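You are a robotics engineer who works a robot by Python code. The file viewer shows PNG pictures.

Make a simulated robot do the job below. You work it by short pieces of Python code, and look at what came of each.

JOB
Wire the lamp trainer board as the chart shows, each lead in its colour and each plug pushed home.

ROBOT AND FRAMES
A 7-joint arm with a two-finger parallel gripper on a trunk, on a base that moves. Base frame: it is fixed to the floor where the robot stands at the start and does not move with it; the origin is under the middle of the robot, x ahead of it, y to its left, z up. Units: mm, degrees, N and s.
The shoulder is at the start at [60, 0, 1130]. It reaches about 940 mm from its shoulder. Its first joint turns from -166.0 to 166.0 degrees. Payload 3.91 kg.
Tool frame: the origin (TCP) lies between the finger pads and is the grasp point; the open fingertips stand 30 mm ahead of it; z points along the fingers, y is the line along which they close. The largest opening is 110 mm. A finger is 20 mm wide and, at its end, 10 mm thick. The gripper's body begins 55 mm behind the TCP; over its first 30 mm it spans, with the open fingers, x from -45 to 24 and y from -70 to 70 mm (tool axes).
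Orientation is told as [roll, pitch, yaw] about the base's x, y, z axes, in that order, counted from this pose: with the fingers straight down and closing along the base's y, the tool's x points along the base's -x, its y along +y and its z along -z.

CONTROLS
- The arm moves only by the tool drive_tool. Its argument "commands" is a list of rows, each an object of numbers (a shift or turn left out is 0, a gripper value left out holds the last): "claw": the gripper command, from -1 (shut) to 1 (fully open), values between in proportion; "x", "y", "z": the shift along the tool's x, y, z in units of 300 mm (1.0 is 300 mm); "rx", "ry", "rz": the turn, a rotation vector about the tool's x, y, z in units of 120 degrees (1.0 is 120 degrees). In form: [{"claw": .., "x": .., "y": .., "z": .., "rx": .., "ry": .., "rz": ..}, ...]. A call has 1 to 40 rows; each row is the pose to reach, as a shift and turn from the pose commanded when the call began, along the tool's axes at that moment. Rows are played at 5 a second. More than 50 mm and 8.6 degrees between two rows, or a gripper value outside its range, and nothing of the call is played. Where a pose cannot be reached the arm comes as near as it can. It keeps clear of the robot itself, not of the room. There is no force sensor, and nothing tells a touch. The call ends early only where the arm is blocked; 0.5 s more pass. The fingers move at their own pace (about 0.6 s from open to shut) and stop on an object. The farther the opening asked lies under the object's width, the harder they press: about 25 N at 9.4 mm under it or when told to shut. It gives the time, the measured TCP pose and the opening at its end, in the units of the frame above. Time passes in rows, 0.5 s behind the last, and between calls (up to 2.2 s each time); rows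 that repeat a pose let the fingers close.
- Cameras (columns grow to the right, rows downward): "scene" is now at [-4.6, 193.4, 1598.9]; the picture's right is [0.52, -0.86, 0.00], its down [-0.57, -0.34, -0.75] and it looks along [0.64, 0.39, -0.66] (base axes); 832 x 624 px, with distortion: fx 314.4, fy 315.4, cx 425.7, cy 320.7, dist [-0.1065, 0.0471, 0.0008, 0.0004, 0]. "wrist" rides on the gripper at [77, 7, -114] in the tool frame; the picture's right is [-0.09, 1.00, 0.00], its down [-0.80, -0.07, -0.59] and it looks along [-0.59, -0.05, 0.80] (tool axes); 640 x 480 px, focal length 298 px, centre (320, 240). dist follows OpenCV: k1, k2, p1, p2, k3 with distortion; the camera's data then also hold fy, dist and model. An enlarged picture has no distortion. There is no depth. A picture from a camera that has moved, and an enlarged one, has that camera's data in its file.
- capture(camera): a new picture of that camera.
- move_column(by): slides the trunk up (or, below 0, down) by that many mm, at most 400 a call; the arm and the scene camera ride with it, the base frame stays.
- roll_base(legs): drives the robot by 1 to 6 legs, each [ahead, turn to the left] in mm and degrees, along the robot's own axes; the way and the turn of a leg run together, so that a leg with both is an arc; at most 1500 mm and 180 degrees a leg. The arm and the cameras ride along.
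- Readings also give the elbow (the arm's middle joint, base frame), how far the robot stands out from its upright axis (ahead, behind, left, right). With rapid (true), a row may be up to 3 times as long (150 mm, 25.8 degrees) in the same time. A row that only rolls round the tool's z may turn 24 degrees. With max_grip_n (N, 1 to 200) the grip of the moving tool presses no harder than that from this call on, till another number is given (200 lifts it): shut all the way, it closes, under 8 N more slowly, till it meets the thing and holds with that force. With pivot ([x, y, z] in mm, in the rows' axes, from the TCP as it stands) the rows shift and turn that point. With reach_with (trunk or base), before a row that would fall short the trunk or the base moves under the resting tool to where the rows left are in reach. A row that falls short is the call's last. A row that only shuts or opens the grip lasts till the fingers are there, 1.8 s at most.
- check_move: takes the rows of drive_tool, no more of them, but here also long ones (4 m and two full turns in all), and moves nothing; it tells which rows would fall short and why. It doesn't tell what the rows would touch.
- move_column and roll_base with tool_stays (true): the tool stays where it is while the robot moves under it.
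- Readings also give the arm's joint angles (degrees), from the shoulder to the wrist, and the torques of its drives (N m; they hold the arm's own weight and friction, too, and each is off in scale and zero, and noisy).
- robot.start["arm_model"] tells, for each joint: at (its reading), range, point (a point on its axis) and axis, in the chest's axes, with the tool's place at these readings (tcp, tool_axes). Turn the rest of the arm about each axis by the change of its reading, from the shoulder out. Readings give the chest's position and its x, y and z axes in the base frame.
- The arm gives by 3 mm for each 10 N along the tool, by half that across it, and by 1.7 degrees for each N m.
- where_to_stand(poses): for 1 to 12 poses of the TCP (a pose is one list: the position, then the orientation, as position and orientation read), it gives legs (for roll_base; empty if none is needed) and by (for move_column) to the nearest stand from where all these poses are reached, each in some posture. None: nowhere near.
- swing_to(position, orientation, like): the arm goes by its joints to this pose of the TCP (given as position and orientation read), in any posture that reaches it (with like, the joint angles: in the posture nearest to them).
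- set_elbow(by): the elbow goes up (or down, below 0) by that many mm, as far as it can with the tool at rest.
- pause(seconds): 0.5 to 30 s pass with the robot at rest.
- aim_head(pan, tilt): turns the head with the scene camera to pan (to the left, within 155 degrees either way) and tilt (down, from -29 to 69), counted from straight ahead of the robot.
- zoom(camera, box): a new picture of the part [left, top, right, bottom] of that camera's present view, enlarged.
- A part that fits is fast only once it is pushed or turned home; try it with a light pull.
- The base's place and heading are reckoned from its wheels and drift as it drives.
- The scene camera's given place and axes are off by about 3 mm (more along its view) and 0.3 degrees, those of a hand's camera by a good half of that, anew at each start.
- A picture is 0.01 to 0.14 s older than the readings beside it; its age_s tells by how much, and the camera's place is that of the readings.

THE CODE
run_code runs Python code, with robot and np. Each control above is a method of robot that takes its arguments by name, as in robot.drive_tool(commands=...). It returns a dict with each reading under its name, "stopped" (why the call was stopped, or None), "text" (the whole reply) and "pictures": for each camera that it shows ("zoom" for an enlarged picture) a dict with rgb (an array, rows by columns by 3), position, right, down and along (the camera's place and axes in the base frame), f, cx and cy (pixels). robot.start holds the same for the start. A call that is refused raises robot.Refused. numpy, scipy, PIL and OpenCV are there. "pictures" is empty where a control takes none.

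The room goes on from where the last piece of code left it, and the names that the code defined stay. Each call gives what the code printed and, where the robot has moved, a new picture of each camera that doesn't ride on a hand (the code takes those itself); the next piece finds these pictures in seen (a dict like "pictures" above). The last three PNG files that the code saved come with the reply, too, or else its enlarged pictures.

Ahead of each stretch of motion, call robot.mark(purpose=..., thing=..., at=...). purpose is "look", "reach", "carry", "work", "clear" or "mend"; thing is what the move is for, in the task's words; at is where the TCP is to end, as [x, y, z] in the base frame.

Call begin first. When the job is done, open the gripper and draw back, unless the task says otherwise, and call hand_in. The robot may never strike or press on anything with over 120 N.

Request:
begin()

```text
The code runs in /workdir/runs/start0.
time_s: 0.0
position: [408.6, -37.0, 1135.0]
orientation: [0.0, 0.0, 0.0]
opening: 109.9
joint angles: [3.8, 0.9, -2.3, 124.1, 0.0, 54.9, -6.1]
joint torques: [-0.19, -7.74, -0.4, -4.9, -0.02, 0.02, -0.07]
elbow: [104.4, -2.3, 1506.3]
trunk travel left (down, up): [-575.0, 35.0]
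robot x, y, heading: [-2.6, 0.8, -0.0]
stands out: [458.0, 250.0, 279.0, 258.0]
chest position: [-0.1, 0.5, 1129.6]
chest axes: [[1.0, 0.0, 0.0], [0.0, 1.0, -0.0001], [0.0, 0.0001, 1.0]]
head pan, tilt: [31.1, 41.5]
at 0 s; pictures: scene
```

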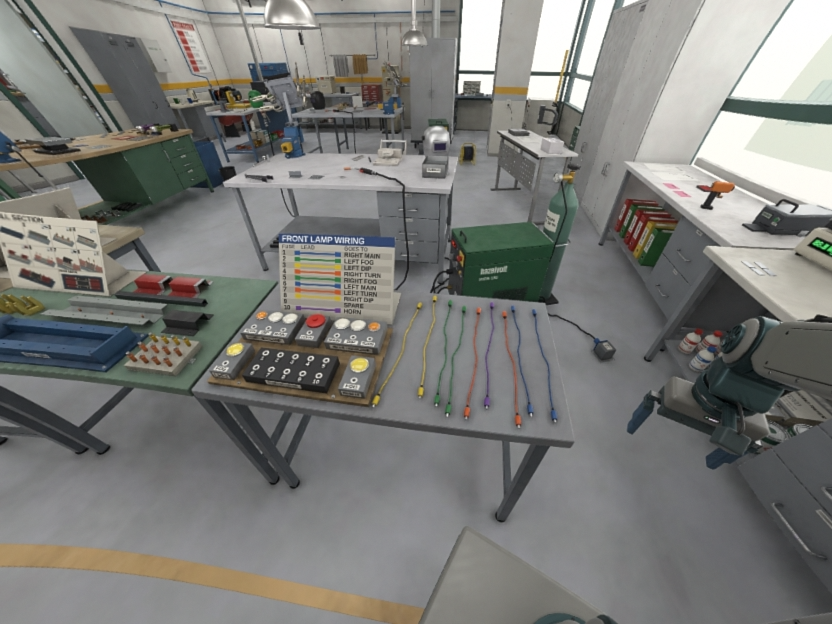

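```python
print(robot.start.keys())
for k,v in robot.start.items():
    if k not in ('pictures','text'): print(k,v)
p=robot.start['pictures']['scene']
print({k:v for k,v in p.items() if k!='rgb'})
z1=robot.zoom(camera='scene',box=[265,225,410,325])
z2=robot.zoom(camera='scene',box=[200,290,400,420])
z3=robot.zoom(camera='scene',box=[365,280,585,445])
print({k:v for k,v in z1['pictures']['zoom'].items() if k!='rgb'}, z1['pictures']['zoom']['rgb'].shape)
```

```text
dict_keys(['stopped', 'text', 'time_s', 'position', 'orientation', 'opening', 'joint angles', 'joint torques', 'elbow', 'trunk travel left (down, up)', 'robot x, y, heading', 'stands out', 'chest position', 'chest axes', 'head pan, tilt', 'pictures', 'arm_model'])
stopped None
time_s 0.0
position [408.6, -37.0, 1135.0]
orientation [0.0, 0.0, 0.0]
opening 109.9
joint angles [3.8, 0.9, -2.3, 124.1, 0.0, 54.9, -6.1]
joint torques [-0.19, -7.74, -0.4, -4.9, -0.02, 0.02, -0.07]
elbow [104.4, -2.3, 1506.3]
trunk travel left (down, up) [-575.0, 35.0]
robot x, y, heading [-2.6, 0.8, -0.0]
stands out [458.0, 250.0, 279.0, 258.0]
chest position [-0.1, 0.5, 1129.6]
chest axes [[1.0, 0.0, 0.0], [0.0, 1.0, -0.0001], [0.0, 0.0001, 1.0]]
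head pan, tilt [31.1, 41.5]
arm_model {'at': [3.77, 0.91, -2.27, 124.15, 0.04, 54.94, -6.06], 'range': [[-164.0, 164.0], [-84.0, 118.0], [-147.0, 147.0], [2.0, 147.0], [-164.0, 164.0], [-115.0, 115.0], [-172.0, 172.0]], 'point': [[60.0, -0.1, -159.9], [60.0, -0.1, 0.1], [61.8, -0.2, 114.0], [103.6, -4.5, 379.4], [216.4, -16.4, 346.0], [410.1, -37.0, 209.3], [410.1, -37.0, 139.3]], 'axis': [[0.0, 0.0001, -1.0], [0.0658, 0.9978, 0.0001], [0.0159, -0.0011, 0.9999], [0.1052, 0.9945, -0.0006], [0.814, -0.0864, -0.5744], [0.1056, 0.9944, 0.0], [0.0001, 0.0, -1.0]], 'slides': [False, False, False, False, False, False, False], 'tcp': [410.1, -37.0, 4.3], 'tool_axes': [[-1.0, -0.0001, -0.0001], [-0.0001, 1.0, 0.0], [0.0001, 0.0, -1.0]]}
{'position': array([  -4.6,  193.4, 1598.9]), 'right': array([ 0.5165, -0.8563,  0.    ]), 'down': array([-0.5679, -0.3426, -0.7484]), 'along': array([ 0.6408,  0.3865, -0.6633]), 'f': 314.4, 'cx': 425.7, 'cy': 320.7, 'fy': 315.4, 'dist': array([-0.1065,  0.0471,  0.0008,  0.0004,  0.    ]), 'model': 'radial', 'age_s': 0.036}
{'position': array([  -4.6,  193.4, 1598.9]), 'right': array([ 0.5165, -0.8563,  0.    ]), 'down': array([-0.5679, -0.3426, -0.7484]), 'along': array([ 0.6408,  0.3865, -0.6633]), 'f': 1734.5, 'cx': 918.7, 'cy': 574.4, 'age_s': 0.036} (627, 832, 3)
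at 0 s; pictures: 002_zoom.png, 003_zoom.png, 004_zoom.png
```

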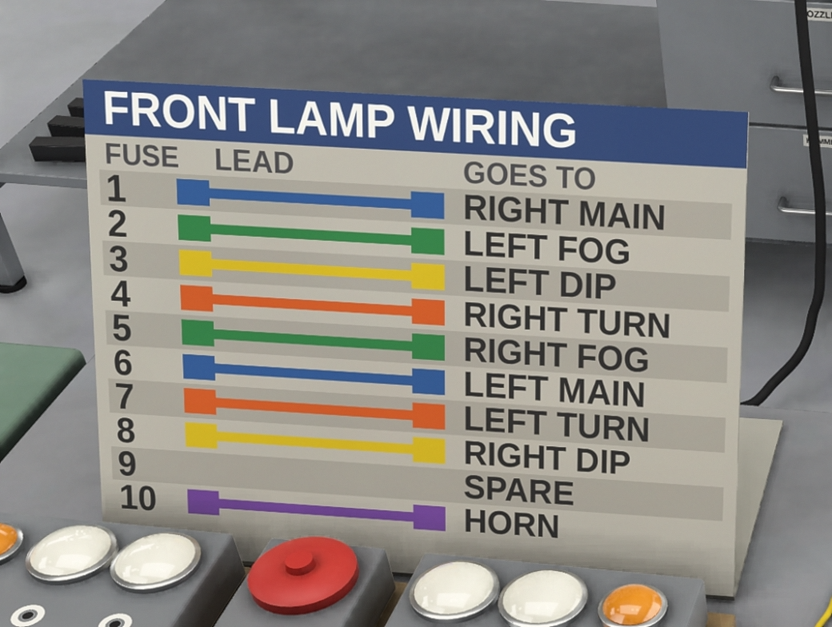

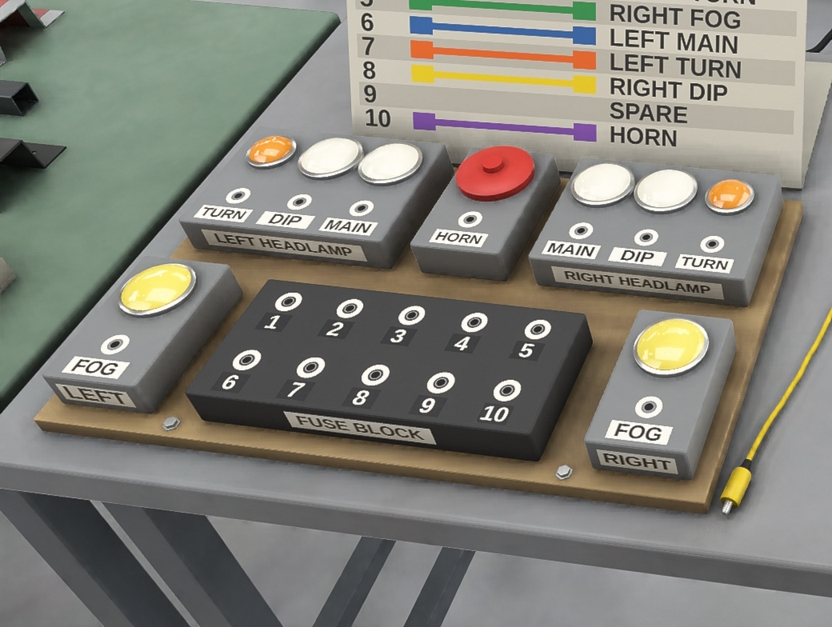

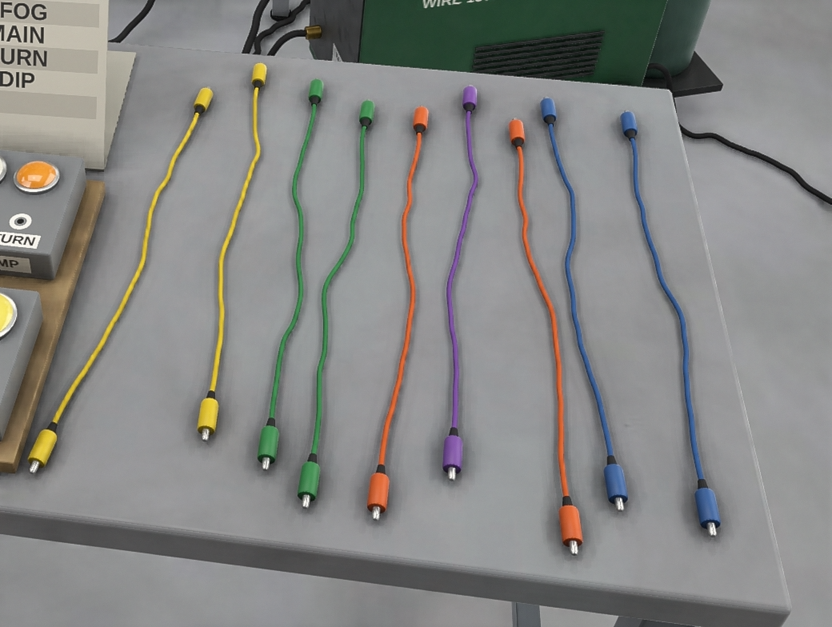

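```python
import cv2
from PIL import Image
from scipy.spatial.transform import Rotation as Rot
np.set_printoptions(precision=2,suppress=True,linewidth=160)
def ray(p,u,v):
    if 'dist' in p and p['dist'] is not None:
        K=np.array([[p['f'],0,p['cx']],[0,p.get('fy',p['f']),p['cy']],[0,0,1]])
        x,y=cv2.undistortPointsIter(np.array([[[u,v]]],float),K,np.array(p['dist'],float),None,None,(3,100,1e-9))[0,0]
    else:
        x=(u-p['cx'])/p['f'];y=(v-p['cy'])/p['f']
    d=np.array(p['along'])+x*np.array(p['right'])+y*np.array(p['down'])
    return np.array(p['position'],float),d/np.linalg.norm(d)
def onz(p,u,v,z):
    o,d=ray(p,u,v);return o+d*(z-o[2])/d[2]
def proj(p,P):
    P=np.atleast_2d(np.array(P,float))-np.array(p['position'])
    X=np.stack([P@p['right'],P@p['down'],P@p['along']],1)
    if 'dist' in p and p['dist'] is not None:
        K=np.array([[p['f'],0,p['cx']],[0,p.get('fy',p['f']),p['cy']],[0,0,1]])
        return cv2.projectPoints(X,np.zeros(3),np.zeros(3),K,np.array(p['dist'],float))[0][:,0]
    return np.stack([p['f']*X[:,0]/X[:,2]+p['cx'],p['f']*X[:,1]/X[:,2]+p['cy']],1)
def tri(obs):
    A=np.zeros((3,3));b=np.zeros(3);rs=[]
    for p,u,v in obs:
        o,d=ray(p,u,v);M=np.eye(3)-np.outer(d,d);A+=M;b+=M@o;rs.append((o,M))
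    X=np.linalg.solve(A,b)
    return X,[np.linalg.norm(M@(X-o)) for o,M in rs]
S0=robot.start['pictures']['scene']
Z1,Z2,Z3=[z['pictures']['zoom'] for z in (z1,z2,z3)]
print('foot',onz(S0,500,520,0),onz(S0,294,487,0))
for z in (700,750,800,850,900):
    print(z,[onz(S0,u,v,z) for u,v in [(573,441),(194,390),(545,303),(280,282)]])
a=robot.zoom(camera='scene',box=[455,380,565,440])['pictures']['zoom']
b=robot.zoom(camera='scene',box=[240,335,350,400])['pictures']['zoom']
c=robot.zoom(camera='scene',box=[150,360,650,620])['pictures']['zoom']
```

```text
foot [541.02 125.04   0.  ] [ 149.26 1045.33    0.  ]
700 [array([621.16,  40.07, 700.  ]), array([ 112.67, 1238.43,  700.  ]), array([1258.67,  303.91,  700.  ]), array([ 733.17, 1513.99,  700.  ])]
750 [array([586.35,  48.6 , 750.  ]), array([ 106.15, 1180.3 ,  750.  ]), array([1188.41,  297.76,  750.  ]), array([ 692.14, 1440.54,  750.  ])]
800 [array([551.54,  57.13, 800.  ]), array([  99.62, 1122.17,  800.  ]), array([1118.14,  291.61,  800.  ]), array([ 651.1 , 1367.08,  800.  ])]
850 [array([516.74,  65.66, 850.  ]), array([  93.1 , 1064.04,  850.  ]), array([1047.87,  285.47,  850.  ]), array([ 610.06, 1293.63,  850.  ])]
900 [array([481.93,  74.19, 900.  ]), array([  86.58, 1005.92,  900.  ]), array([977.6 , 279.32, 900.  ]), array([ 569.02, 1220.17,  900.  ])]
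at 0 s; pictures: 005_zoom.png, 006_zoom.png, 007_zoom.png
```

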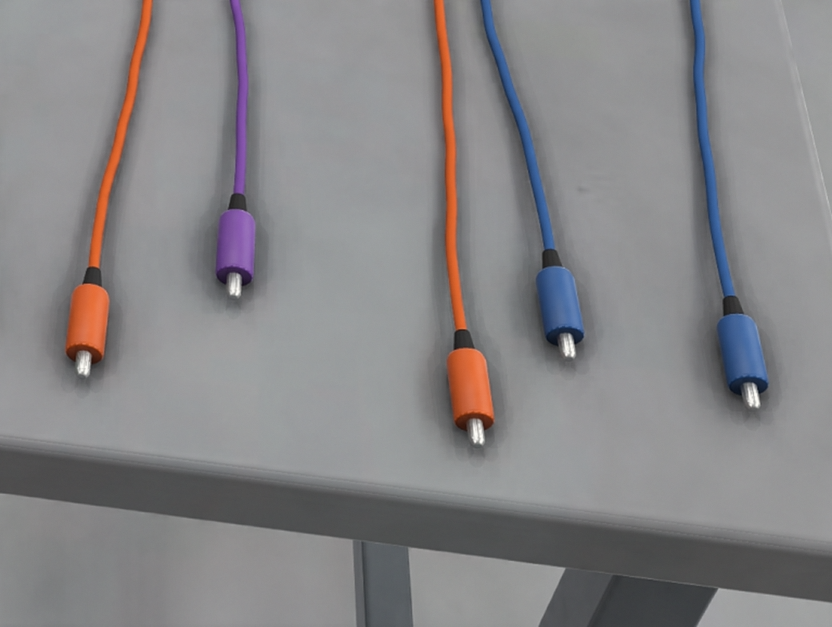

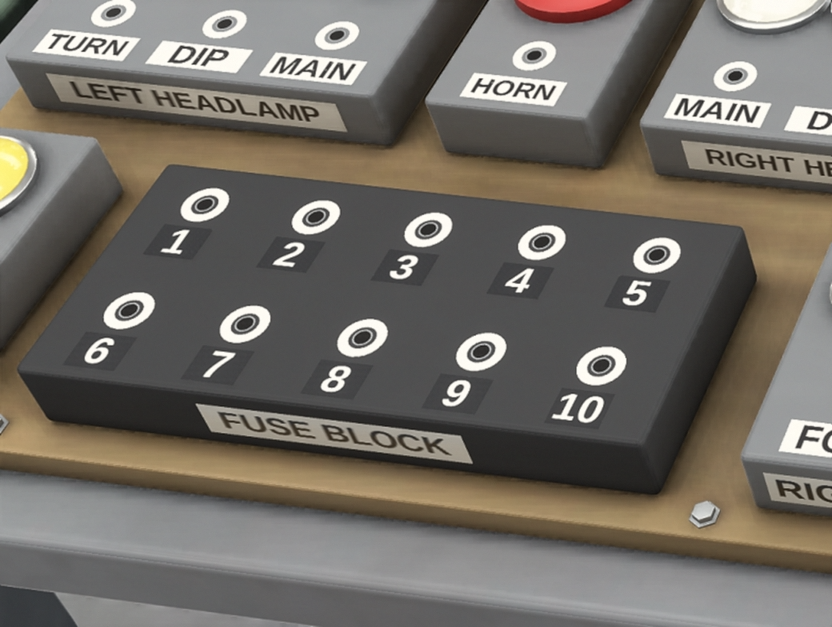

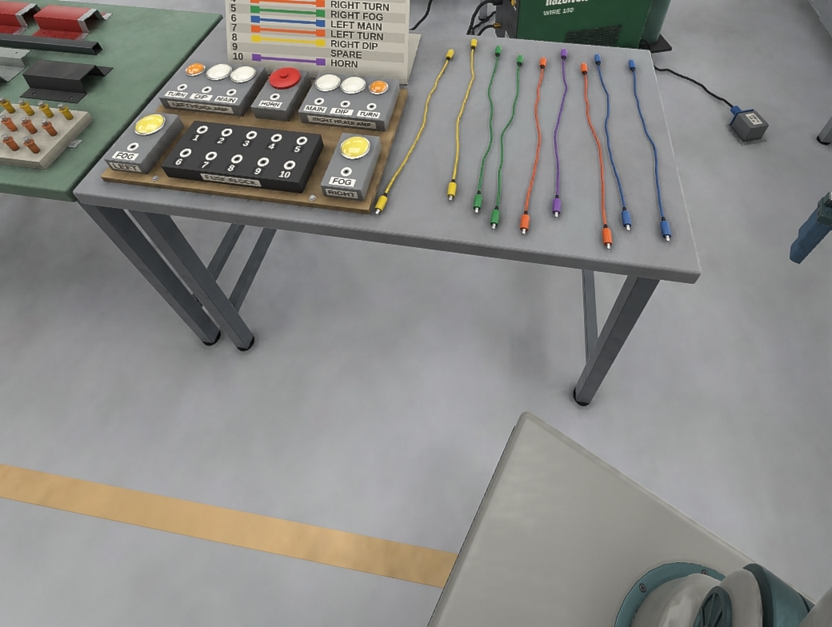

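```python
g=robot.zoom(camera='scene',box=[610,300,832,490])['pictures']['zoom']
w=robot.capture(camera='wrist')
W0=w['pictures']['wrist']
print({k:v for k,v in W0.items() if k!='rgb'})
Image.fromarray(g['rgb']).save('g.png');Image.fromarray(W0['rgb']).save('w.png')
# rough table frame
zt=850
A=onz(S0,573,441,zt);B=onz(S0,194,390,zt)
e=(B-A)/np.linalg.norm(B-A);n=np.array([e[1],-e[0],0]);print(e,n,np.degrees(np.arctan2(n[1],n[0])))
uv=lambda P:np.array([(P-A)@e,(P-A)@n])
sock_px={'LT':(238,195),'LD':(299,201),'LM':(361,208),'H':(470,219),'RM':(581,230),'RD':(646,237),'RT':(712,243),'LF':(115,344),'RF':(649,406),
'1':(288,301),'2':(349,308),'3':(411,315),'4':(474,322),'5':(538,329),'6':(246,359),'7':(311,367),'8':(375,374),'9':(441,382),'10':(507,390)}
for k,(u,v) in sock_px.items(): print(k,uv(onz(Z2,u,v,zt+40)))
for u,v in [(42,446),(208,414),(268,443),(309,480),(378,491),(453,453),(571,523),(615,482),(708,507),(204,100),(260,75),(629,124)]: print(uv(onz(Z3,u,v,zt+8)))
print('robot',uv(np.array([0,0,0])))
for z in (200,300,400): print(onz(S0,466,527,z))
```

```text
{'position': array([ 333. ,  -28.7, 1248.9]), 'right': array([ 0.09,  1.  , -0.  ]), 'down': array([ 0.8 , -0.07,  0.59]), 'along': array([ 0.59, -0.05, -0.8 ]), 'f': 298.5, 'cx': 320.0, 'cy': 240.0, 'age_s': 0.048}
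[-0.39  0.92  0.  ] [0.92 0.39 0.  ] 22.99247067938278
LT [1014.2   250.04]
LD [959.01 250.34]
LM [902.97 249.6 ]
H [806.78 249.81]
RM [710.8  250.25]
RD [655.23 249.87]
RT [599.85 250.74]
LF [1013.33   83.61]
RF [599.26  84.29]
1 [907.98 142.51]
2 [857.55 142.33]
3 [806.95 142.27]
4 [756.15 142.31]
5 [705.18 142.46]
6 [908.14  83.97]
7 [856.59  83.65]
8 [806.85  84.11]
9 [755.8  83.9]
10 [705.37  83.69]
[530.11  49.6 ]
[410.5   95.96]
[361.52  76.3 ]
[328.    48.75]
[277.34  46.7 ]
[223.    87.11]
[139.99  40.13]
[105.29  78.77]
[41.13 67.12]
[473.71 477.83]
[421.86 527.55]
[ 46.81 500.  ]
robot [ 141.4  -501.33]
[381.08 240.37 200.  ]
[353.51 237.01 300.  ]
[325.94 233.66 400.  ]
at 0 s; pictures: g.png, w.png
```

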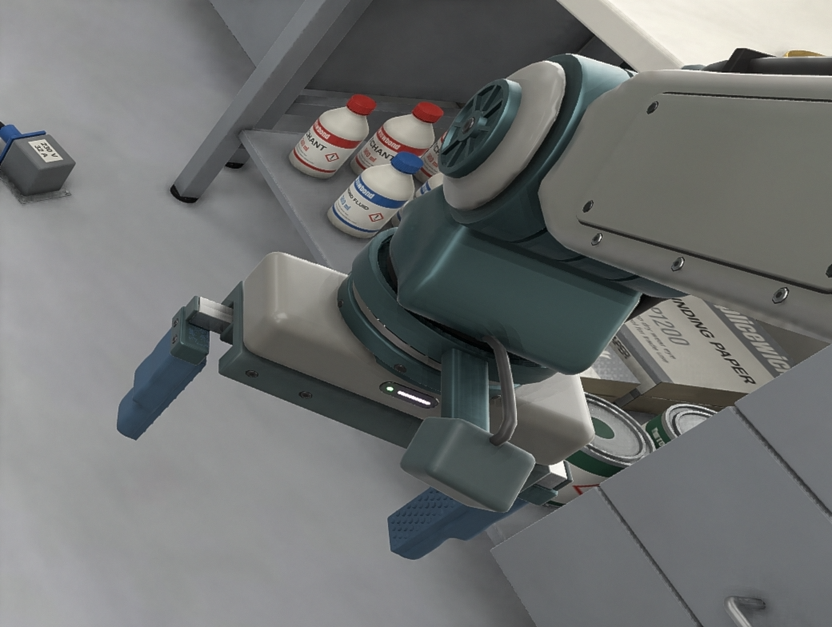

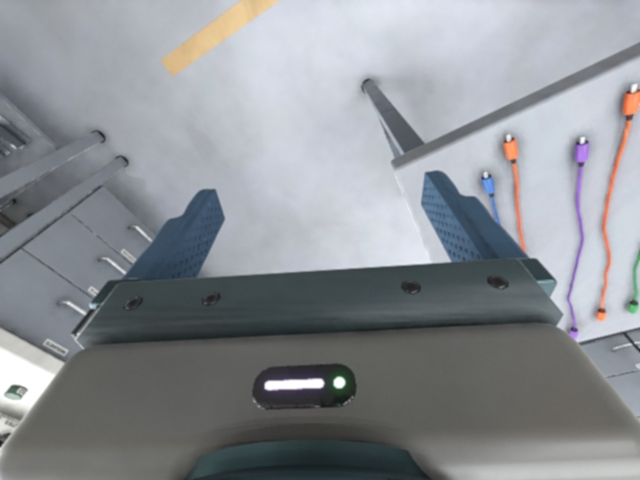

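```python
wz=robot.zoom(camera='wrist',box=[470,70,640,200])['pictures']['zoom']
print({k:v for k,v in wz.items() if k!='rgb'},wz['rgb'].shape)
def crop(p,box,s=4,name='c.png',pts=None,grid=0):
    l,t,r,b=box
    im=cv2.resize(p['rgb'][t:b,l:r],None,fx=s,fy=s,interpolation=cv2.INTER_CUBIC)
    if pts is not None:
        for u,v in pts:
            cv2.drawMarker(im,(int(round((u-l+.5)*s-.5)),int(round((v-t+.5)*s-.5))),(255,0,0),cv2.MARKER_CROSS,9,1)
    Image.fromarray(im).save(name)
Image.fromarray(wz['rgb']).save('wz.png')
crop(a,[420,300,530,460],5,'c.png')
```

```text
{'position': array([ 333. ,  -28.7, 1248.9]), 'right': array([ 0.09,  1.  , -0.  ]), 'down': array([ 0.8 , -0.07,  0.59]), 'along': array([ 0.59, -0.05, -0.8 ]), 'f': 1102.3, 'cx': -541.5, 'cy': 627.7, 'age_s': 0.048} (480, 640, 3)
at 0 s; pictures: wz.png, c.png
```

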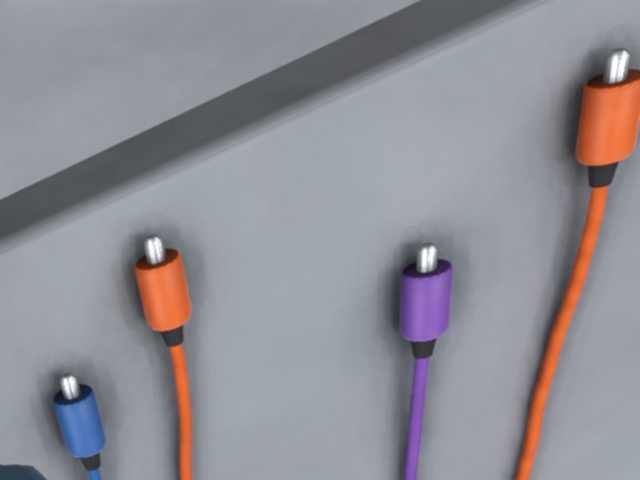

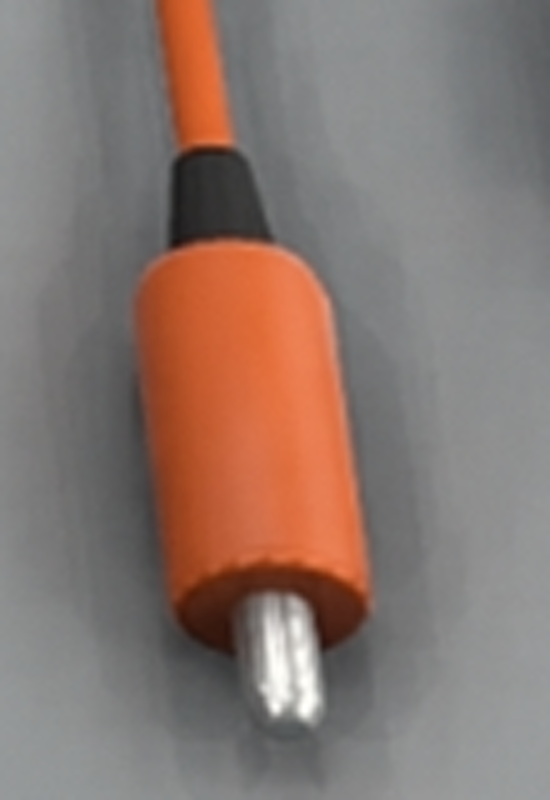

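```python
pairs={'o2 tip':((477.5,445),(152.5,237)),'o2 base':((475.5,422),(155.5,259)),'o2 boot':((460.5,331),(175,344)),
'p tip':((234,297),(428,243)),'p boot':((238.5,195),(422,356)),'p base':((235,276),(426,268)),
'o1 tip':((83,376),(620,50)),'o1 boot':((94,267),(599,184)),'b1 tip':((570,359),(68,375)),'b1 boot':((549,250),(93,468))}
XX={}
for k,(s,wv) in pairs.items():
    X,r=tri([(a,*s),(wz,*wv)]);XX[k]=X;print(k,X,np.round(r,2))
print(np.linalg.norm(XX['o2 tip']-XX['o2 boot']),np.linalg.norm(XX['o2 tip']-XX['o2 base']))
d=(XX['o2 base']-a['position'])@a['along'];print('dia',40/a['f']*d,'pin',17/a['f']*d,'cable',11/a['f']*d)
X,r=tri([(S0,573.5,441),(W0,392,165)]);print(X,r)
```

```text
o2 tip [472.   199.9  863.51] [1.28 1.28]
o2 base [480.09 203.28 863.34] [1.43 1.43]
o2 boot [513.   219.74 862.46] [1.37 1.37]
p tip [482.68 295.45 863.67] [1.53 1.53]
p boot [525.68 311.62 862.88] [1.46 1.46]
p base [491.68 298.76 863.19] [1.36 1.36]
o1 tip [425.16 329.01 863.95] [1.14 1.14]
o1 boot [467.8  344.95 863.06] [1.8 1.8]
b1 tip [520.86 182.36 864.56] [1.31 1.31]
b1 boot [562.91 202.63 862.64] [1.56 1.56]
45.56106258751602 8.770480494795262
dia 14.027605143253131 pin 5.96173218588258 cable 3.8575914143946113
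[511.67  61.48 848.6 ] [np.float64(6.402516212933481), np.float64(6.402516212933658)]
at 0 s; pictures: none, as the robot has not moved
```

```python
from scipy.optimize import least_squares
AM=robot.start['arm_model']
Q0=np.array(AM['at']);PT=np.array(AM['point']);AX=np.array(AM['axis']);AX=AX/np.linalg.norm(AX,axis=1)[:,None];RNG=np.array(AM['range'])
RT0=np.array(AM['tool_axes']).T
def fk(q,full=False):
    R=np.eye(3);t=np.zeros(3);pts=[]
    for i in range(7):
        pts.append(R@PT[i]+t)
        Ri=Rot.from_rotvec(AX[i]*np.radians(q[i]-Q0[i])).as_matrix()
        t=t+R@(PT[i]-Ri@PT[i]);R=R@Ri
    if full: return R@np.array(AM['tcp'])+t,R@RT0,np.array(pts)
    return R@np.array(AM['tcp'])+t,R@RT0
def ik(P,R,q0,w=0.02):
    def f(q):
        p,r=fk(q)
        return np.r_[p-P,300*Rot.from_matrix(r@R.T).as_rotvec(),w*(q-q0),0.02*q[2]]
    s=least_squares(f,np.clip(q0,RNG[:,0]+.1,RNG[:,1]-.1),bounds=(RNG[:,0],RNG[:,1]))
    return s.x,np.linalg.norm(s.fun[:6])
RD=np.array([[-1,0,0],[0,1,0],[0,0,-1.]])
def R_of(o): return Rot.from_euler('xyz',o,degrees=True).as_matrix()@RD
def o_of(R): return Rot.from_matrix(R@RD.T).as_euler('xyz',degrees=True)
def Rt(yaw,lean):
    # lean>0: fingers point down and toward heading yaw; lean<0: down and backwards
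    return R_of([0,-lean,yaw])
# test in table frame (x=v, y=u)
def test(us,vs,hd):
    c=np.array([vs-60*np.cos(np.radians(hd)),us-60*np.sin(np.radians(hd)),1130]);Rc=Rot.from_euler('z',hd,degrees=True).as_matrix()
    for name,(u,v,z,yaw,lean) in dict(b2=(41,85,884,0,-55),y2=(410,110,884,0,-55),y1=(530,65,884,-10,-55),o1=(277,62,884,0,-55),
        lift=(100,40,1340,0,-20),lift2=(400,40,1340,0,-20),f6=(900,75,935,55,35),f1=(900,135,935,55,35),f10=(695,75,935,55,35),hang=(900,-20,660,10,35),hang2=(700,-20,660,10,35),
        LT=(1005,240,935,40,35),LTup=(1005,240,1130,40,35),LF=(1005,80,935,20,35),RT=(600,240,935,10,35),RF=(599,75,935,10,35)).items():
        P=Rc.T@(np.array([v,u,z])-c);R=Rc.T@Rt(yaw,lean)
        az=np.degrees(np.arctan2(P[1],P[0]-60))
        q,e_=ik(P,R,np.array([-az,30,0,90,0,50,0.]))
        print(name,np.round(q),round(e_,1))
test(460,-320,52)
```

```text
b2 [ 86.  84.  -7.  33. -25. 108. -35.] 0.0
y2 [57. 65. -0. 78. -4. 92. -3.] 0.0
y1 [48. 60.  1. 91. 11. 83.  8.] 0.0
o1 [ 69.  62.  -1.  84. -14.  87. -11.] 0.0
lift [ 93.  30.   2.  52. -15. 114. -43.] 0.0
lift2 [ 61.   7.   1.  84.  -3. 109.  -8.] 0.0
f6 [ 12.  41.   8. 111.  -7.  -6.  -3.] 0.0
f1 [ 20.  45.  13. 102.  -9.  -0.  -8.] 0.0
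f10 [ 45.  33.  18. 134. -33. -18.  -2.] 0.0
hang [-36.  83. -26.  95.  54. -11.  23.] 0.0
hang2 [ -3.  79.  -4. 123.  26. -51.  23.] 0.0
LT [ 5. 63. -4. 62. -0. 20.  7.] 0.0
LTup [ 6. 50. -2. 54. -2. 41.  6.] 0.0
LF [-29.  56. -32.  87.   4.  16.  44.] 0.0
RT [ 33.  40.  -4. 114.   5.  -8.   1.] 0.0
RF [ 25.  29.  -5. 143.  13. -27.   1.] 0.0
at 0 s; pictures: none, as the robot has not moved
```

```python
A=onz(S0,573,441,855)
def T2B(u,v,z=0): return np.array([*(A+e*u+n*v)[:2],z])
sh=T2B(445,-315)
hd=75.0
cen=sh[:2]-60*np.array([np.cos(np.radians(hd)),np.sin(np.radians(hd))])
d=cen-np.array([-2.6,0.8]);ch=np.linalg.norm(d);ang=np.degrees(np.arctan2(d[1],d[0]))
turn=2*(hd-ang);L=ch*np.radians(abs(turn)/2)/np.sin(np.radians(abs(turn)/2))
print(cen,ang,turn,L)
tcp_end=[*(cen+Rot.from_euler('z',hd,degrees=True).as_matrix()[:2,:2]@np.array([411,-38])),1135]
robot.mark(purpose='reach',thing='leads and lamp trainer board',at=[float(x) for x in tcp_end])
r=robot.roll_base(legs=[[0,float(ang-turn/2)],[float(L),float(turn)]])
print(r['text'])
r=robot.aim_head(pan=-46,tilt=50)
print(r['text'])
```

```text
[ 33.93 295.16] 82.92587971562641 -15.851759431252816 297.56677249246894
time_s: 6.2
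position: [196.9, 684.0, 1134.2]
orientation: [0.0, 0.0, 73.5]
opening: 109.9
joint angles: [3.8, 0.9, -2.3, 124.2, 0.0, 55.0, -6.1]
joint torques: [-0.23, -7.65, -0.29, -4.92, -0.02, 0.04, -0.07]
elbow: [80.2, 400.6, 1510.1]
trunk travel left (down, up): [-575.0, 35.0]
robot x, y, heading: [43.4, 300.7, 73.4]
stands out: [459.0, 250.0, 279.0, 258.0]
chest position: [45.0, 302.9, 1129.2]
chest axes: [[0.2841, 0.9588, -0.0005], [-0.9588, 0.2841, 0.0], [0.0001, 0.0005, 1.0]]
head pan, tilt: [31.1, 41.5]
time_s: 8.1
position: [196.8, 683.6, 1134.4]
orientation: [0.0, 0.0, 73.5]
opening: 109.9
joint angles: [3.8, 0.9, -2.3, 124.1, 0.0, 55.0, -6.1]
joint torques: [-0.03, -7.64, -0.3, -4.82, 0.0, 0.01, -0.05]
elbow: [80.2, 400.6, 1510.1]
trunk travel left (down, up): [-575.0, 35.0]
robot x, y, heading: [43.4, 300.7, 73.4]
stands out: [458.0, 250.0, 258.0, 258.0]
chest position: [44.8, 302.5, 1129.2]
chest axes: [[0.2841, 0.9588, 0.0], [-0.9588, 0.2841, -0.0001], [-0.0001, 0.0, 1.0]]
head pan, tilt: [-46.0, 50.1]
at 8 s; pictures: scene
```

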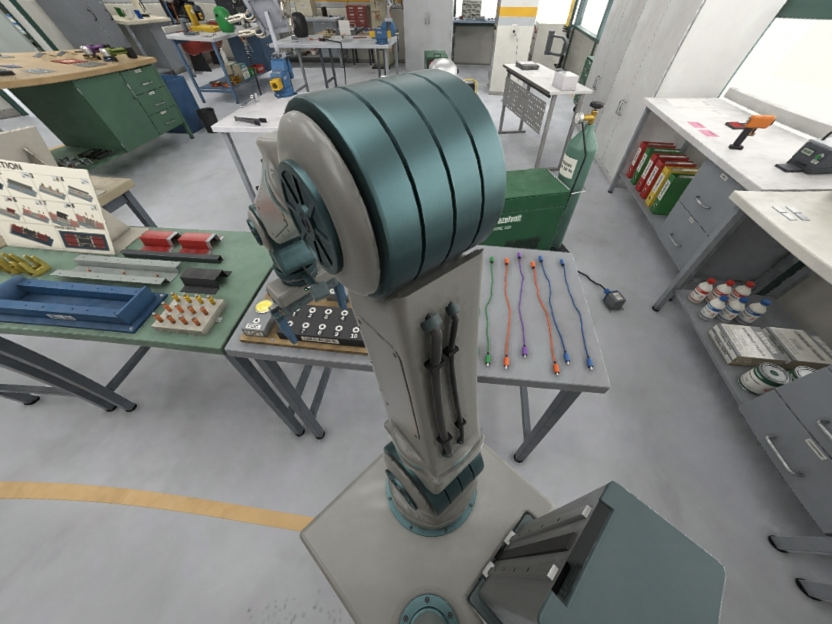

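```python
def cap(c): return robot.capture(camera=c)['pictures'][c]
def zm(c,box): return robot.zoom(camera=c,box=[float(x) for x in box])['pictures']['zoom']
def save(p,name): Image.fromarray(p['rgb'] if isinstance(p,dict) else p).save(name)
S1=seen['scene'];W1=cap('wrist')
print({k:v for k,v in S1.items() if k!='rgb'});print({k:v for k,v in W1.items() if k!='rgb'})
s1b=zm('scene',[225,275,375,385]);s1l=zm('scene',[460,240,620,400])
save(W1,'w.png');save(s1b,'s1.png');save(s1l,'s2.png')
```

```text
{'position': array([ -51.8,  305.8, 1586.9]), 'right': array([ 0.46, -0.89,  0.  ]), 'down': array([-0.68, -0.35, -0.64]), 'along': array([ 0.57,  0.3 , -0.77]), 'f': 314.4, 'cx': 425.7, 'cy': 320.7, 'fy': 315.4, 'dist': array([-0.11,  0.05,  0.  ,  0.  ,  0.  ]), 'model': 'radial', 'age_s': 0.044}
{'position': array([ 169.2,  613.8, 1248.3]), 'right': array([-0.93,  0.37, -0.  ]), 'down': array([0.29, 0.75, 0.6 ]), 'along': array([ 0.22,  0.55, -0.8 ]), 'f': 298.5, 'cx': 320.0, 'cy': 240.0, 'age_s': 0.023}
at 8 s; pictures: w.png, s1.png, s2.png
```

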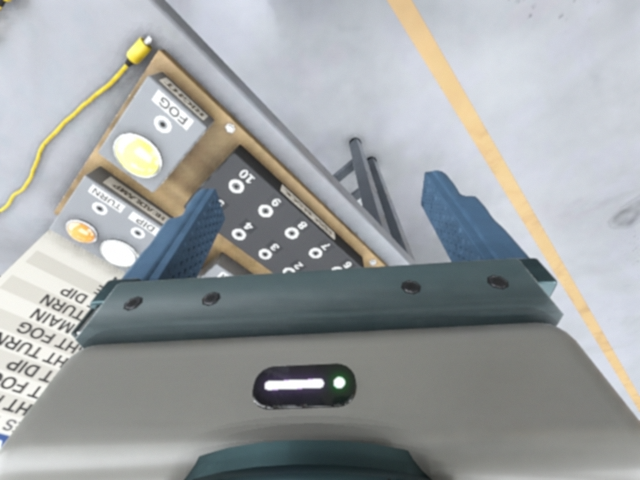

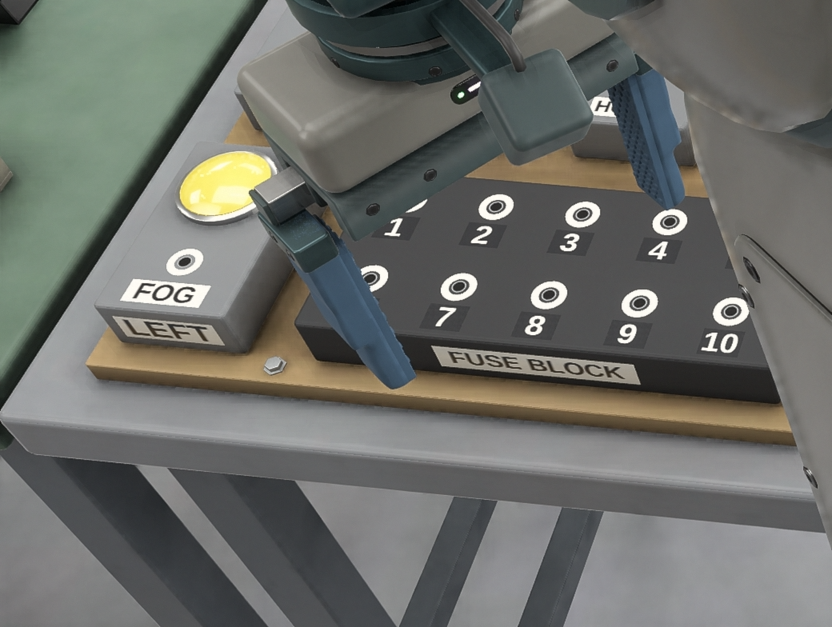

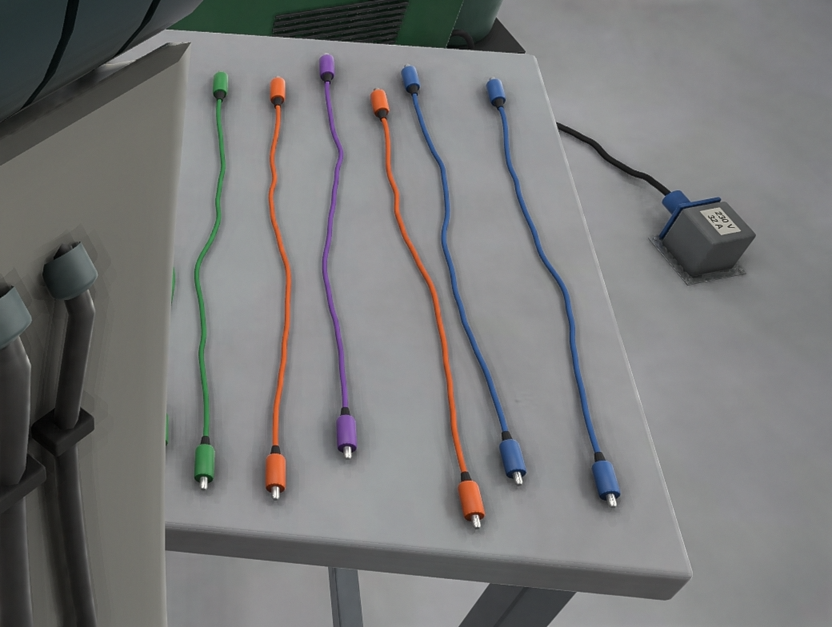

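```python
from scipy import ndimage as ndi
def sample(p,P,ch=None):
    uv_=proj(p,P.reshape(-1,3))
    im=p['rgb'].astype(np.float32)
    out=np.stack([ndi.map_coordinates(im[...,c],[uv_[:,1]+PXO,uv_[:,0]+PXO],order=1,cval=np.nan) for c in range(3)],-1)
    return out.reshape(P.shape[:-1]+(3,))
PXO=0.0
def ring(p,C,rmin=6.5,rmax=13,it=3,dbg=False):
    C=np.array(C,float)
    th=np.radians(np.arange(0,360,4));rs=np.arange(rmin,rmax,0.05)
    for k in range(it):
        P=C+np.stack([np.cos(th)[:,None]*rs,np.sin(th)[:,None]*rs,0*th[:,None]*rs],-1)
        g=sample(p,P).min(-1)
        dg=-ndi.gaussian_filter1d(np.nan_to_num(g),5,axis=1,order=1,mode='nearest')
        j=dg.argmax(1);s=dg.max(1);ok=(s>0.4*np.median(s))&(j>0)&(j<len(rs)-1)
        pts=np.stack([np.cos(th)*rs[j],np.sin(th)*rs[j]],1)[ok]
        f=lambda x:np.hypot(pts[:,0]-x[0],pts[:,1]-x[1])-x[2]
        sol=least_squares(f,[0,0,np.median(rs[j])],loss='cauchy',f_scale=0.15)
        C=C+[sol.x[0],sol.x[1],0]
    return C,sol.x[2],float(np.mean(np.abs(sol.fun)<0.3)*ok.mean())
w1a=zm('wrist',[210,160,370,280]);w1b=zm('wrist',[60,90,260,240])
s1px={'2':(496,207),'3':(583,215),'4':(669,221),'7':(459,287),'8':(548,294),'9':(639,302),'10':(731,311),'LF':(185,261)}
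w1px={'10':(237,186),'9':(266,211),'8':(292,233),'7':(316,253),'4':(240,234),'3':(266,254),'RF':(163,123),'RT':(100,209),'RD':(138,232)}
obsS={k:ring(s1b,onz(s1b,*v,896)) for k,v in s1px.items()}
obsW={k:ring(w1a if k.isdigit() else w1b,onz(W1,*v,896)) for k,v in w1px.items()}
obs0={k:ring(Z2,onz(Z2,*v,896)) for k,v in sock_px.items()}
for k in obs0: print(k,obs0[k],obsS.get(k),obsW.get(k))
for k in obsS:
    if k in obsW: print(k,tri([(s1b,*proj(s1b,obsS[k][0])[0]),(w1a,*proj(w1a,obsW[k][0])[0])]))
save(w1a,'w.png');save(w1b,'w2.png')
```

```text
LT (array([ 347.51, 1089.3 ,  896.  ]), np.float64(9.578044131939173), 0.8555555555555555) None None
LD (array([ 369.05, 1038.56,  896.  ]), np.float64(9.665380163600894), 0.8777777777777778) None None
LM (array([390.6 , 987.78, 896.  ]), np.float64(9.587530827777861), 0.8666666666666667) None None
H (array([427.82, 900.19, 896.  ]), np.float64(9.599556031244735), 0.8666666666666667) None None
RM (array([465.12, 812.57, 896.  ]), np.float64(9.599206003518015), 0.9333333333333333) None None
RD (array([486.6 , 761.82, 896.  ]), np.float64(9.62918984868587), 0.9333333333333333) None (array([506.49, 748.79, 896.  ]), np.float64(9.61238089193085), 0.9)
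RT (array([508.21, 711.03, 896.  ]), np.float64(9.612822986501685), 0.9111111111111111) None (array([525.98, 697.23, 896.  ]), np.float64(9.598341036195242), 1.0)
LF (array([ 196.07, 1024.39,  896.  ]), np.float64(9.534436540738598), 0.9444444444444444) (array([ 230.64, 1016.41,  896.  ]), np.float64(9.514340427103905), 1.0) None
RF (array([356.61, 646.44, 896.  ]), np.float64(9.562442057853298), 0.9666666666666667) None (array([372.62, 638.34, 896.  ]), np.float64(9.557645234703827), 1.0)
1 (array([290.66, 950.48, 896.  ]), np.float64(9.66745218106585), 0.9111111111111111) None None
2 (array([310.28, 904.37, 896.  ]), np.float64(9.643387741423624), 0.9444444444444444) (array([340.72, 892.66, 896.  ]), np.float64(9.61659254550841), 0.9666666666666667) None
3 (array([329.9 , 858.27, 896.  ]), np.float64(9.677528540023857), 0.9666666666666667) (array([358.74, 845.97, 896.  ]), np.float64(9.604937637079287), 0.9888888888888889) (array([353.75, 851.75, 896.  ]), np.float64(9.783303788998925), 1.0)
4 (array([349.48, 812.21, 896.  ]), np.float64(9.653379577463305), 0.9444444444444444) (array([376.72, 799.26, 896.  ]), np.float64(9.600600971252478), 0.9666666666666667) (array([371.62, 804.66, 896.  ]), np.float64(9.757690031009217), 1.0)
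5 (array([369.09, 766.07, 896.  ]), np.float64(9.624441518127602), 1.0) None None
6 (array([237.19, 927.57, 896.  ]), np.float64(9.627425172093146), 0.9666666666666667) None None
7 (array([256.76, 881.47, 896.  ]), np.float64(9.666282217114482), 0.9777777777777777) (array([286.41, 871.64, 896.  ]), np.float64(9.597346000166809), 0.9888888888888889) (array([281.38, 877.99, 896.  ]), np.float64(9.780078249392709), 1.0)
8 (array([276.32, 835.4 , 896.  ]), np.float64(9.619006505220447), 0.9444444444444444) (array([304.41, 824.93, 896.  ]), np.float64(9.612586812339273), 1.0) (array([299.32, 830.85, 896.  ]), np.float64(9.75112062483109), 1.0)
9 (array([295.91, 789.33, 896.  ]), np.float64(9.65269288384994), 0.9666666666666667) (array([322.42, 778.22, 896.  ]), np.float64(9.599453566528211), 1.0) (array([317.24, 783.79, 896.  ]), np.float64(9.724689782314504), 1.0)
10 (array([315.52, 743.21, 896.  ]), np.float64(9.613703695392505), 0.9555555555555556) (array([340.42, 731.55, 896.  ]), np.float64(9.602796954004992), 0.9) (array([335.12, 736.81, 896.  ]), np.float64(9.698270594098085), 1.0)
3 (array([367.03, 862.92, 876.67]), [np.float64(3.6676470606636573), np.float64(3.6676470606635823)])
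4 (array([392.88, 821.56, 864.63]), [np.float64(2.9199458889294374), np.float64(2.9199458889294947)])
7 (array([274.08, 855.53, 920.65]), [np.float64(3.354427528820403), np.float64(3.354427528820139)])
8 (array([299.84, 824.73, 900.7 ]), [np.float64(3.8175413516226078), np.float64(3.8175413516226397)])
9 (array([325.23, 787.54, 884.73]), [np.float64(3.635289251564214), np.float64(3.635289251564277)])
10 (array([345.69, 741.46, 880.65]), [np.float64(3.2302953675692163), np.float64(3.230295367569161)])
at 8 s; pictures: w.png, w2.png
```

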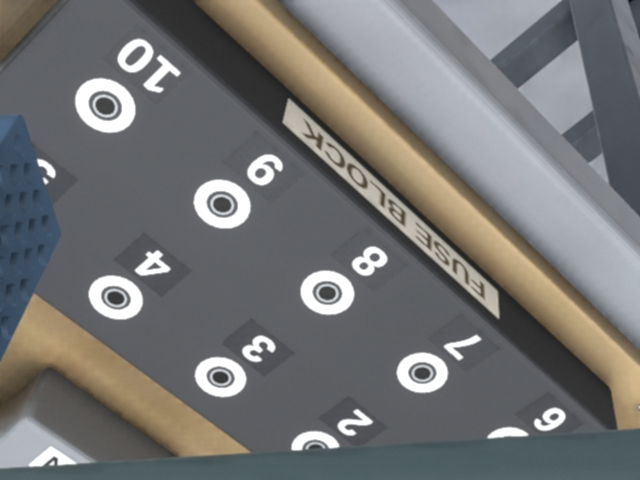

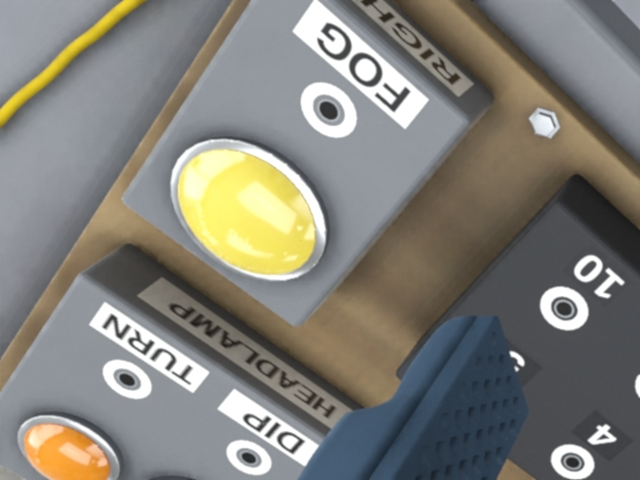

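```python
from scipy.spatial.transform import Slerp,RotationSpline
from scipy.interpolate import CubicSpline,PchipInterpolator
UP=np.array([0,0,1.]);TH=35.0
LAY={'8':(0,0),'7':(50,0),'6':(100,0),'9':(-50,0),'10':(-100,0),'3':(0,58.1),'2':(50,58.1),'1':(100,58.1),'4':(-50,58.1),'5':(-100,58.1),
'H':(0,164.3),'LM':(95,164.3),'LD':(150,164.3),'LT':(205,164.3),'RM':(-95,164.3),'RD':(-150,164.3),'RT':(-205,164.3),'LF':(205,0),'RF':(-205,0)}
BH=20.9;BO=np.array([299.0,830.3,897.5]);ZT=855.5
def hv(deg): return np.array([np.cos(np.radians(deg)),np.sin(np.radians(deg)),0])
def Bd(X,Y,z=0): return BO+X*hv(BH+90)+Y*hv(BH)+z*UP
def inB(P): d=np.array(P)-BO;return np.array([d@hv(BH+90),d@hv(BH),d[2]])
def sock(k): return Bd(*LAY[k])
ST={'r':r,'claw':1.0}
def pose():
    r=ST['r'];return np.array(r['position'],float),R_of(r['orientation'])
def cl(mm): return float(np.clip(mm/55-1,-1,1))
def rows_of(poses,claws=None):
    P0,R0=pose();rows=[]
    for i,(P,R) in enumerate(poses):
        d=R0.T@(P-P0)/300;rv=np.degrees(Rot.from_matrix(R0.T@R).as_rotvec())/120
        row=dict(x=float(d[0]),y=float(d[1]),z=float(d[2]),rx=float(rv[0]),ry=float(rv[1]),rz=float(rv[2]))
        row['claw']=float(ST['claw'] if claws is None else claws[i]);rows.append(row)
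    return rows
def plan(wps,v=42,w=7.5,acc=14,blend=60,start=None):
    """wps: list of (P,R); polyline with rounded corners, eased speed. returns poses and path fraction"""
    P0,R0=start or pose()
    Ps=[P0]+[np.array(p,float) for p,_ in wps];Rs=Rot.from_matrix(np.array([R0]+[r_ for _,r_ in wps]))
    seg=[max(np.linalg.norm(Ps[i+1]-Ps[i]),np.degrees((Rs[i].inv()*Rs[i+1]).magnitude())*v/w,1e-3) for i in range(len(wps))]
    s=np.r_[0,np.cumsum(seg)];ss=np.linspace(0,s[-1],max(int(s[-1]),50)+1);ds=ss[1]
    X=np.stack([np.interp(ss,s,np.array(Ps)[:,k]) for k in range(3)],1)
    Q=Slerp(s,Rs)(np.clip(ss,0,s[-1])).as_quat()
    for i in range(1,len(Q)):
        if Q[i]@Q[i-1]<0: Q[i]=-Q[i]
    Y=np.c_[X,Q];Y2=Y.copy()
    bl=blend if hasattr(blend,'__len__') else [blend]*(len(wps)-1)
    for k in range(1,len(s)-1):
        b=min(bl[k-1],seg[k-1]*(0.5 if k>1 else .9),seg[k]*(0.5 if k<len(s)-2 else .9))
        i0,i1,i2=[int(round(x/ds)) for x in (s[k]-b,s[k],s[k]+b)]
        if i2-i0<2: continue
        t=np.linspace(0,1,i2-i0+1)[:,None];Y2[i0:i2+1]=(1-t)**2*Y[i0]+2*t*(1-t)*Y[i1]+t*t*Y[i2]
    L=s[-1];vp=min(v,np.sqrt(acc*L));ta=vp/acc;T=L/vp+ta;N=max(int(np.ceil(T)),1)
    t=np.arange(1,N+1)*T/N
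    sv=np.where(t<ta,.5*acc*t*t,np.where(t>T-ta,L-.5*acc*(T-t)**2,vp*(t-ta/2)))
    Z=np.stack([np.interp(sv,ss,Y2[:,k]) for k in range(7)],1)
    return [(z[:3],Rot.from_quat(z[3:]).as_matrix()) for z in Z]
def show(r): print('t',r['time_s'],'P',r['position'],'B',inB(r['position']),'o',r['orientation'],'open',r['opening'],'q',r['joint angles'],'tq',r['joint torques'],'stopped',r['stopped'])
def go(poses,claws=None,quiet=False,**kw):
    while len(poses):
        k=min(len(poses),40)
        r=robot.drive_tool(commands=rows_of(poses[:k],None if claws is None else claws[:k]),**kw)
        ST['r']=r
        if claws is not None: ST['claw']=claws[k-1];claws=claws[k:]
        err=np.array(r['position'])-poses[k-1][0];poses=poses[k:]
        if not quiet: show(r);print('   err',err)
        if r['stopped'] or 'short' in r['text']: print(r['text']);break
    return r
def chk(poses):
    if len(poses)>40: poses=[poses[int(i)] for i in np.linspace(0,len(poses)-1,40)]
    print(robot.check_move(commands=rows_of(poses))['text'])
def mark(p,t,P): robot.mark(purpose=p,thing=t,at=[float(x) for x in P])
def grasp_lying(S,a,c=1.5,back=15.5,th=TH):
    yaw=np.degrees(np.arctan2(-a[1],-a[0]));R=Rt(yaw,-(90-th))
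    K=S-back*a;K[2]=ZT+c
    return K-30*R[:,2]+10*R[:,0],R
tip=onz(s1l,612,505,863);bt=onz(s1l,600,452,863);a_=(tip-bt)/np.linalg.norm(tip-bt)
Sg=tip-9.5*a_+[-3,3,0];Pg,Rg=grasp_lying(Sg,a_);print(Sg,inB(Sg),a_,Pg,o_of(Rg))
pp=plan([(Pg+[0,0,70],Rg)]);print(len(pp));chk(pp+[(Pg,Rg)])
print(inB(onz(S1,225,350,ZT)),inB(onz(s1l,690,575,ZT)))
```

```text
[547.23 111.89 863.  ] [-759.69  -24.38  -34.5 ] [-0.95 -0.32  0.  ] [579.71 123.05 882.4 ] [ 0.   55.   18.96]
20
every row is in reach
[275.27 -85.04 -42.  ] [-807.46  -77.6   -42.  ]
at 8 s; pictures: scene
```

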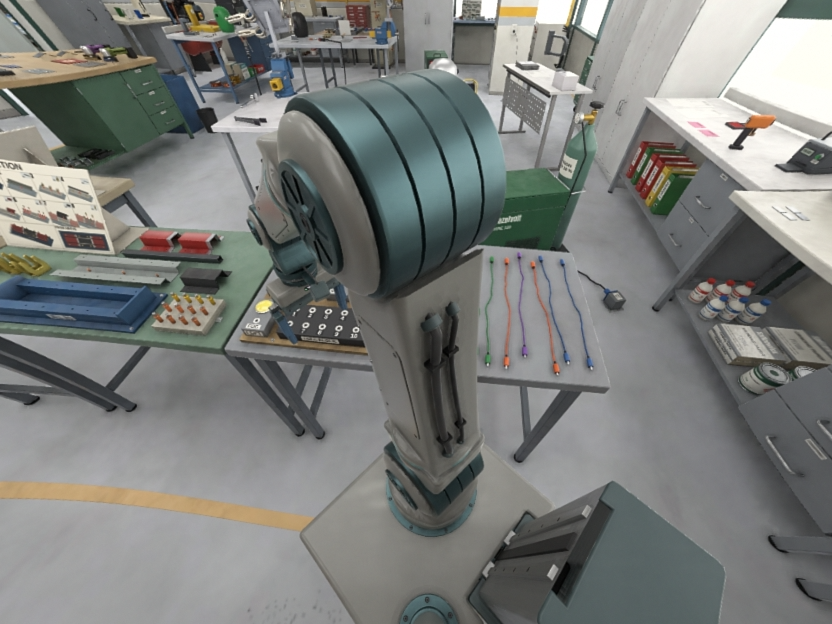

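```python
Ppre=Pg+60*UP-25*a_
pp=plan([(Ppre,Rg)])
mark('reach','blue lead, first plug',Pg)
go(pp,list(np.linspace(1,cl(32),len(pp))))
W2=cap('wrist');save(W2,'w.png')
def zat(cam,full,P,half):
    u,v=proj(full,P)[0];H,Wd=full['rgb'].shape[:2]
    hw=half;hh=half*.75
    u=np.clip(u,hw,Wd-hw);v=np.clip(v,hh,H-hh)
    return zm(cam,[u-hw,v-hh,u+hw,v+hh])
w2=zat('wrist',W2,Sg-12*a_,60);save(w2,'w2.png')
S2=cap('scene');s2=zat('scene',S2,Sg-12*a_+20*UP,70);save(s2,'s2.png')
```

```text
t 12.5 P [605.0, 132.3, 940.5] B [-761.24   36.86   43.  ] o [0.1, 55.0, 19.4] open 32.4 q [79.3, 83.4, -33.4, 30.3, -1.3, 113.1, -43.8] tq [0.13, -22.7, -3.82, -3.92, -0.67, 0.82, -0.1] stopped None
   err [ 1.65  1.13 -1.9 ]
at 12 s; pictures: scene, w.png, w2.png, s2.png
```

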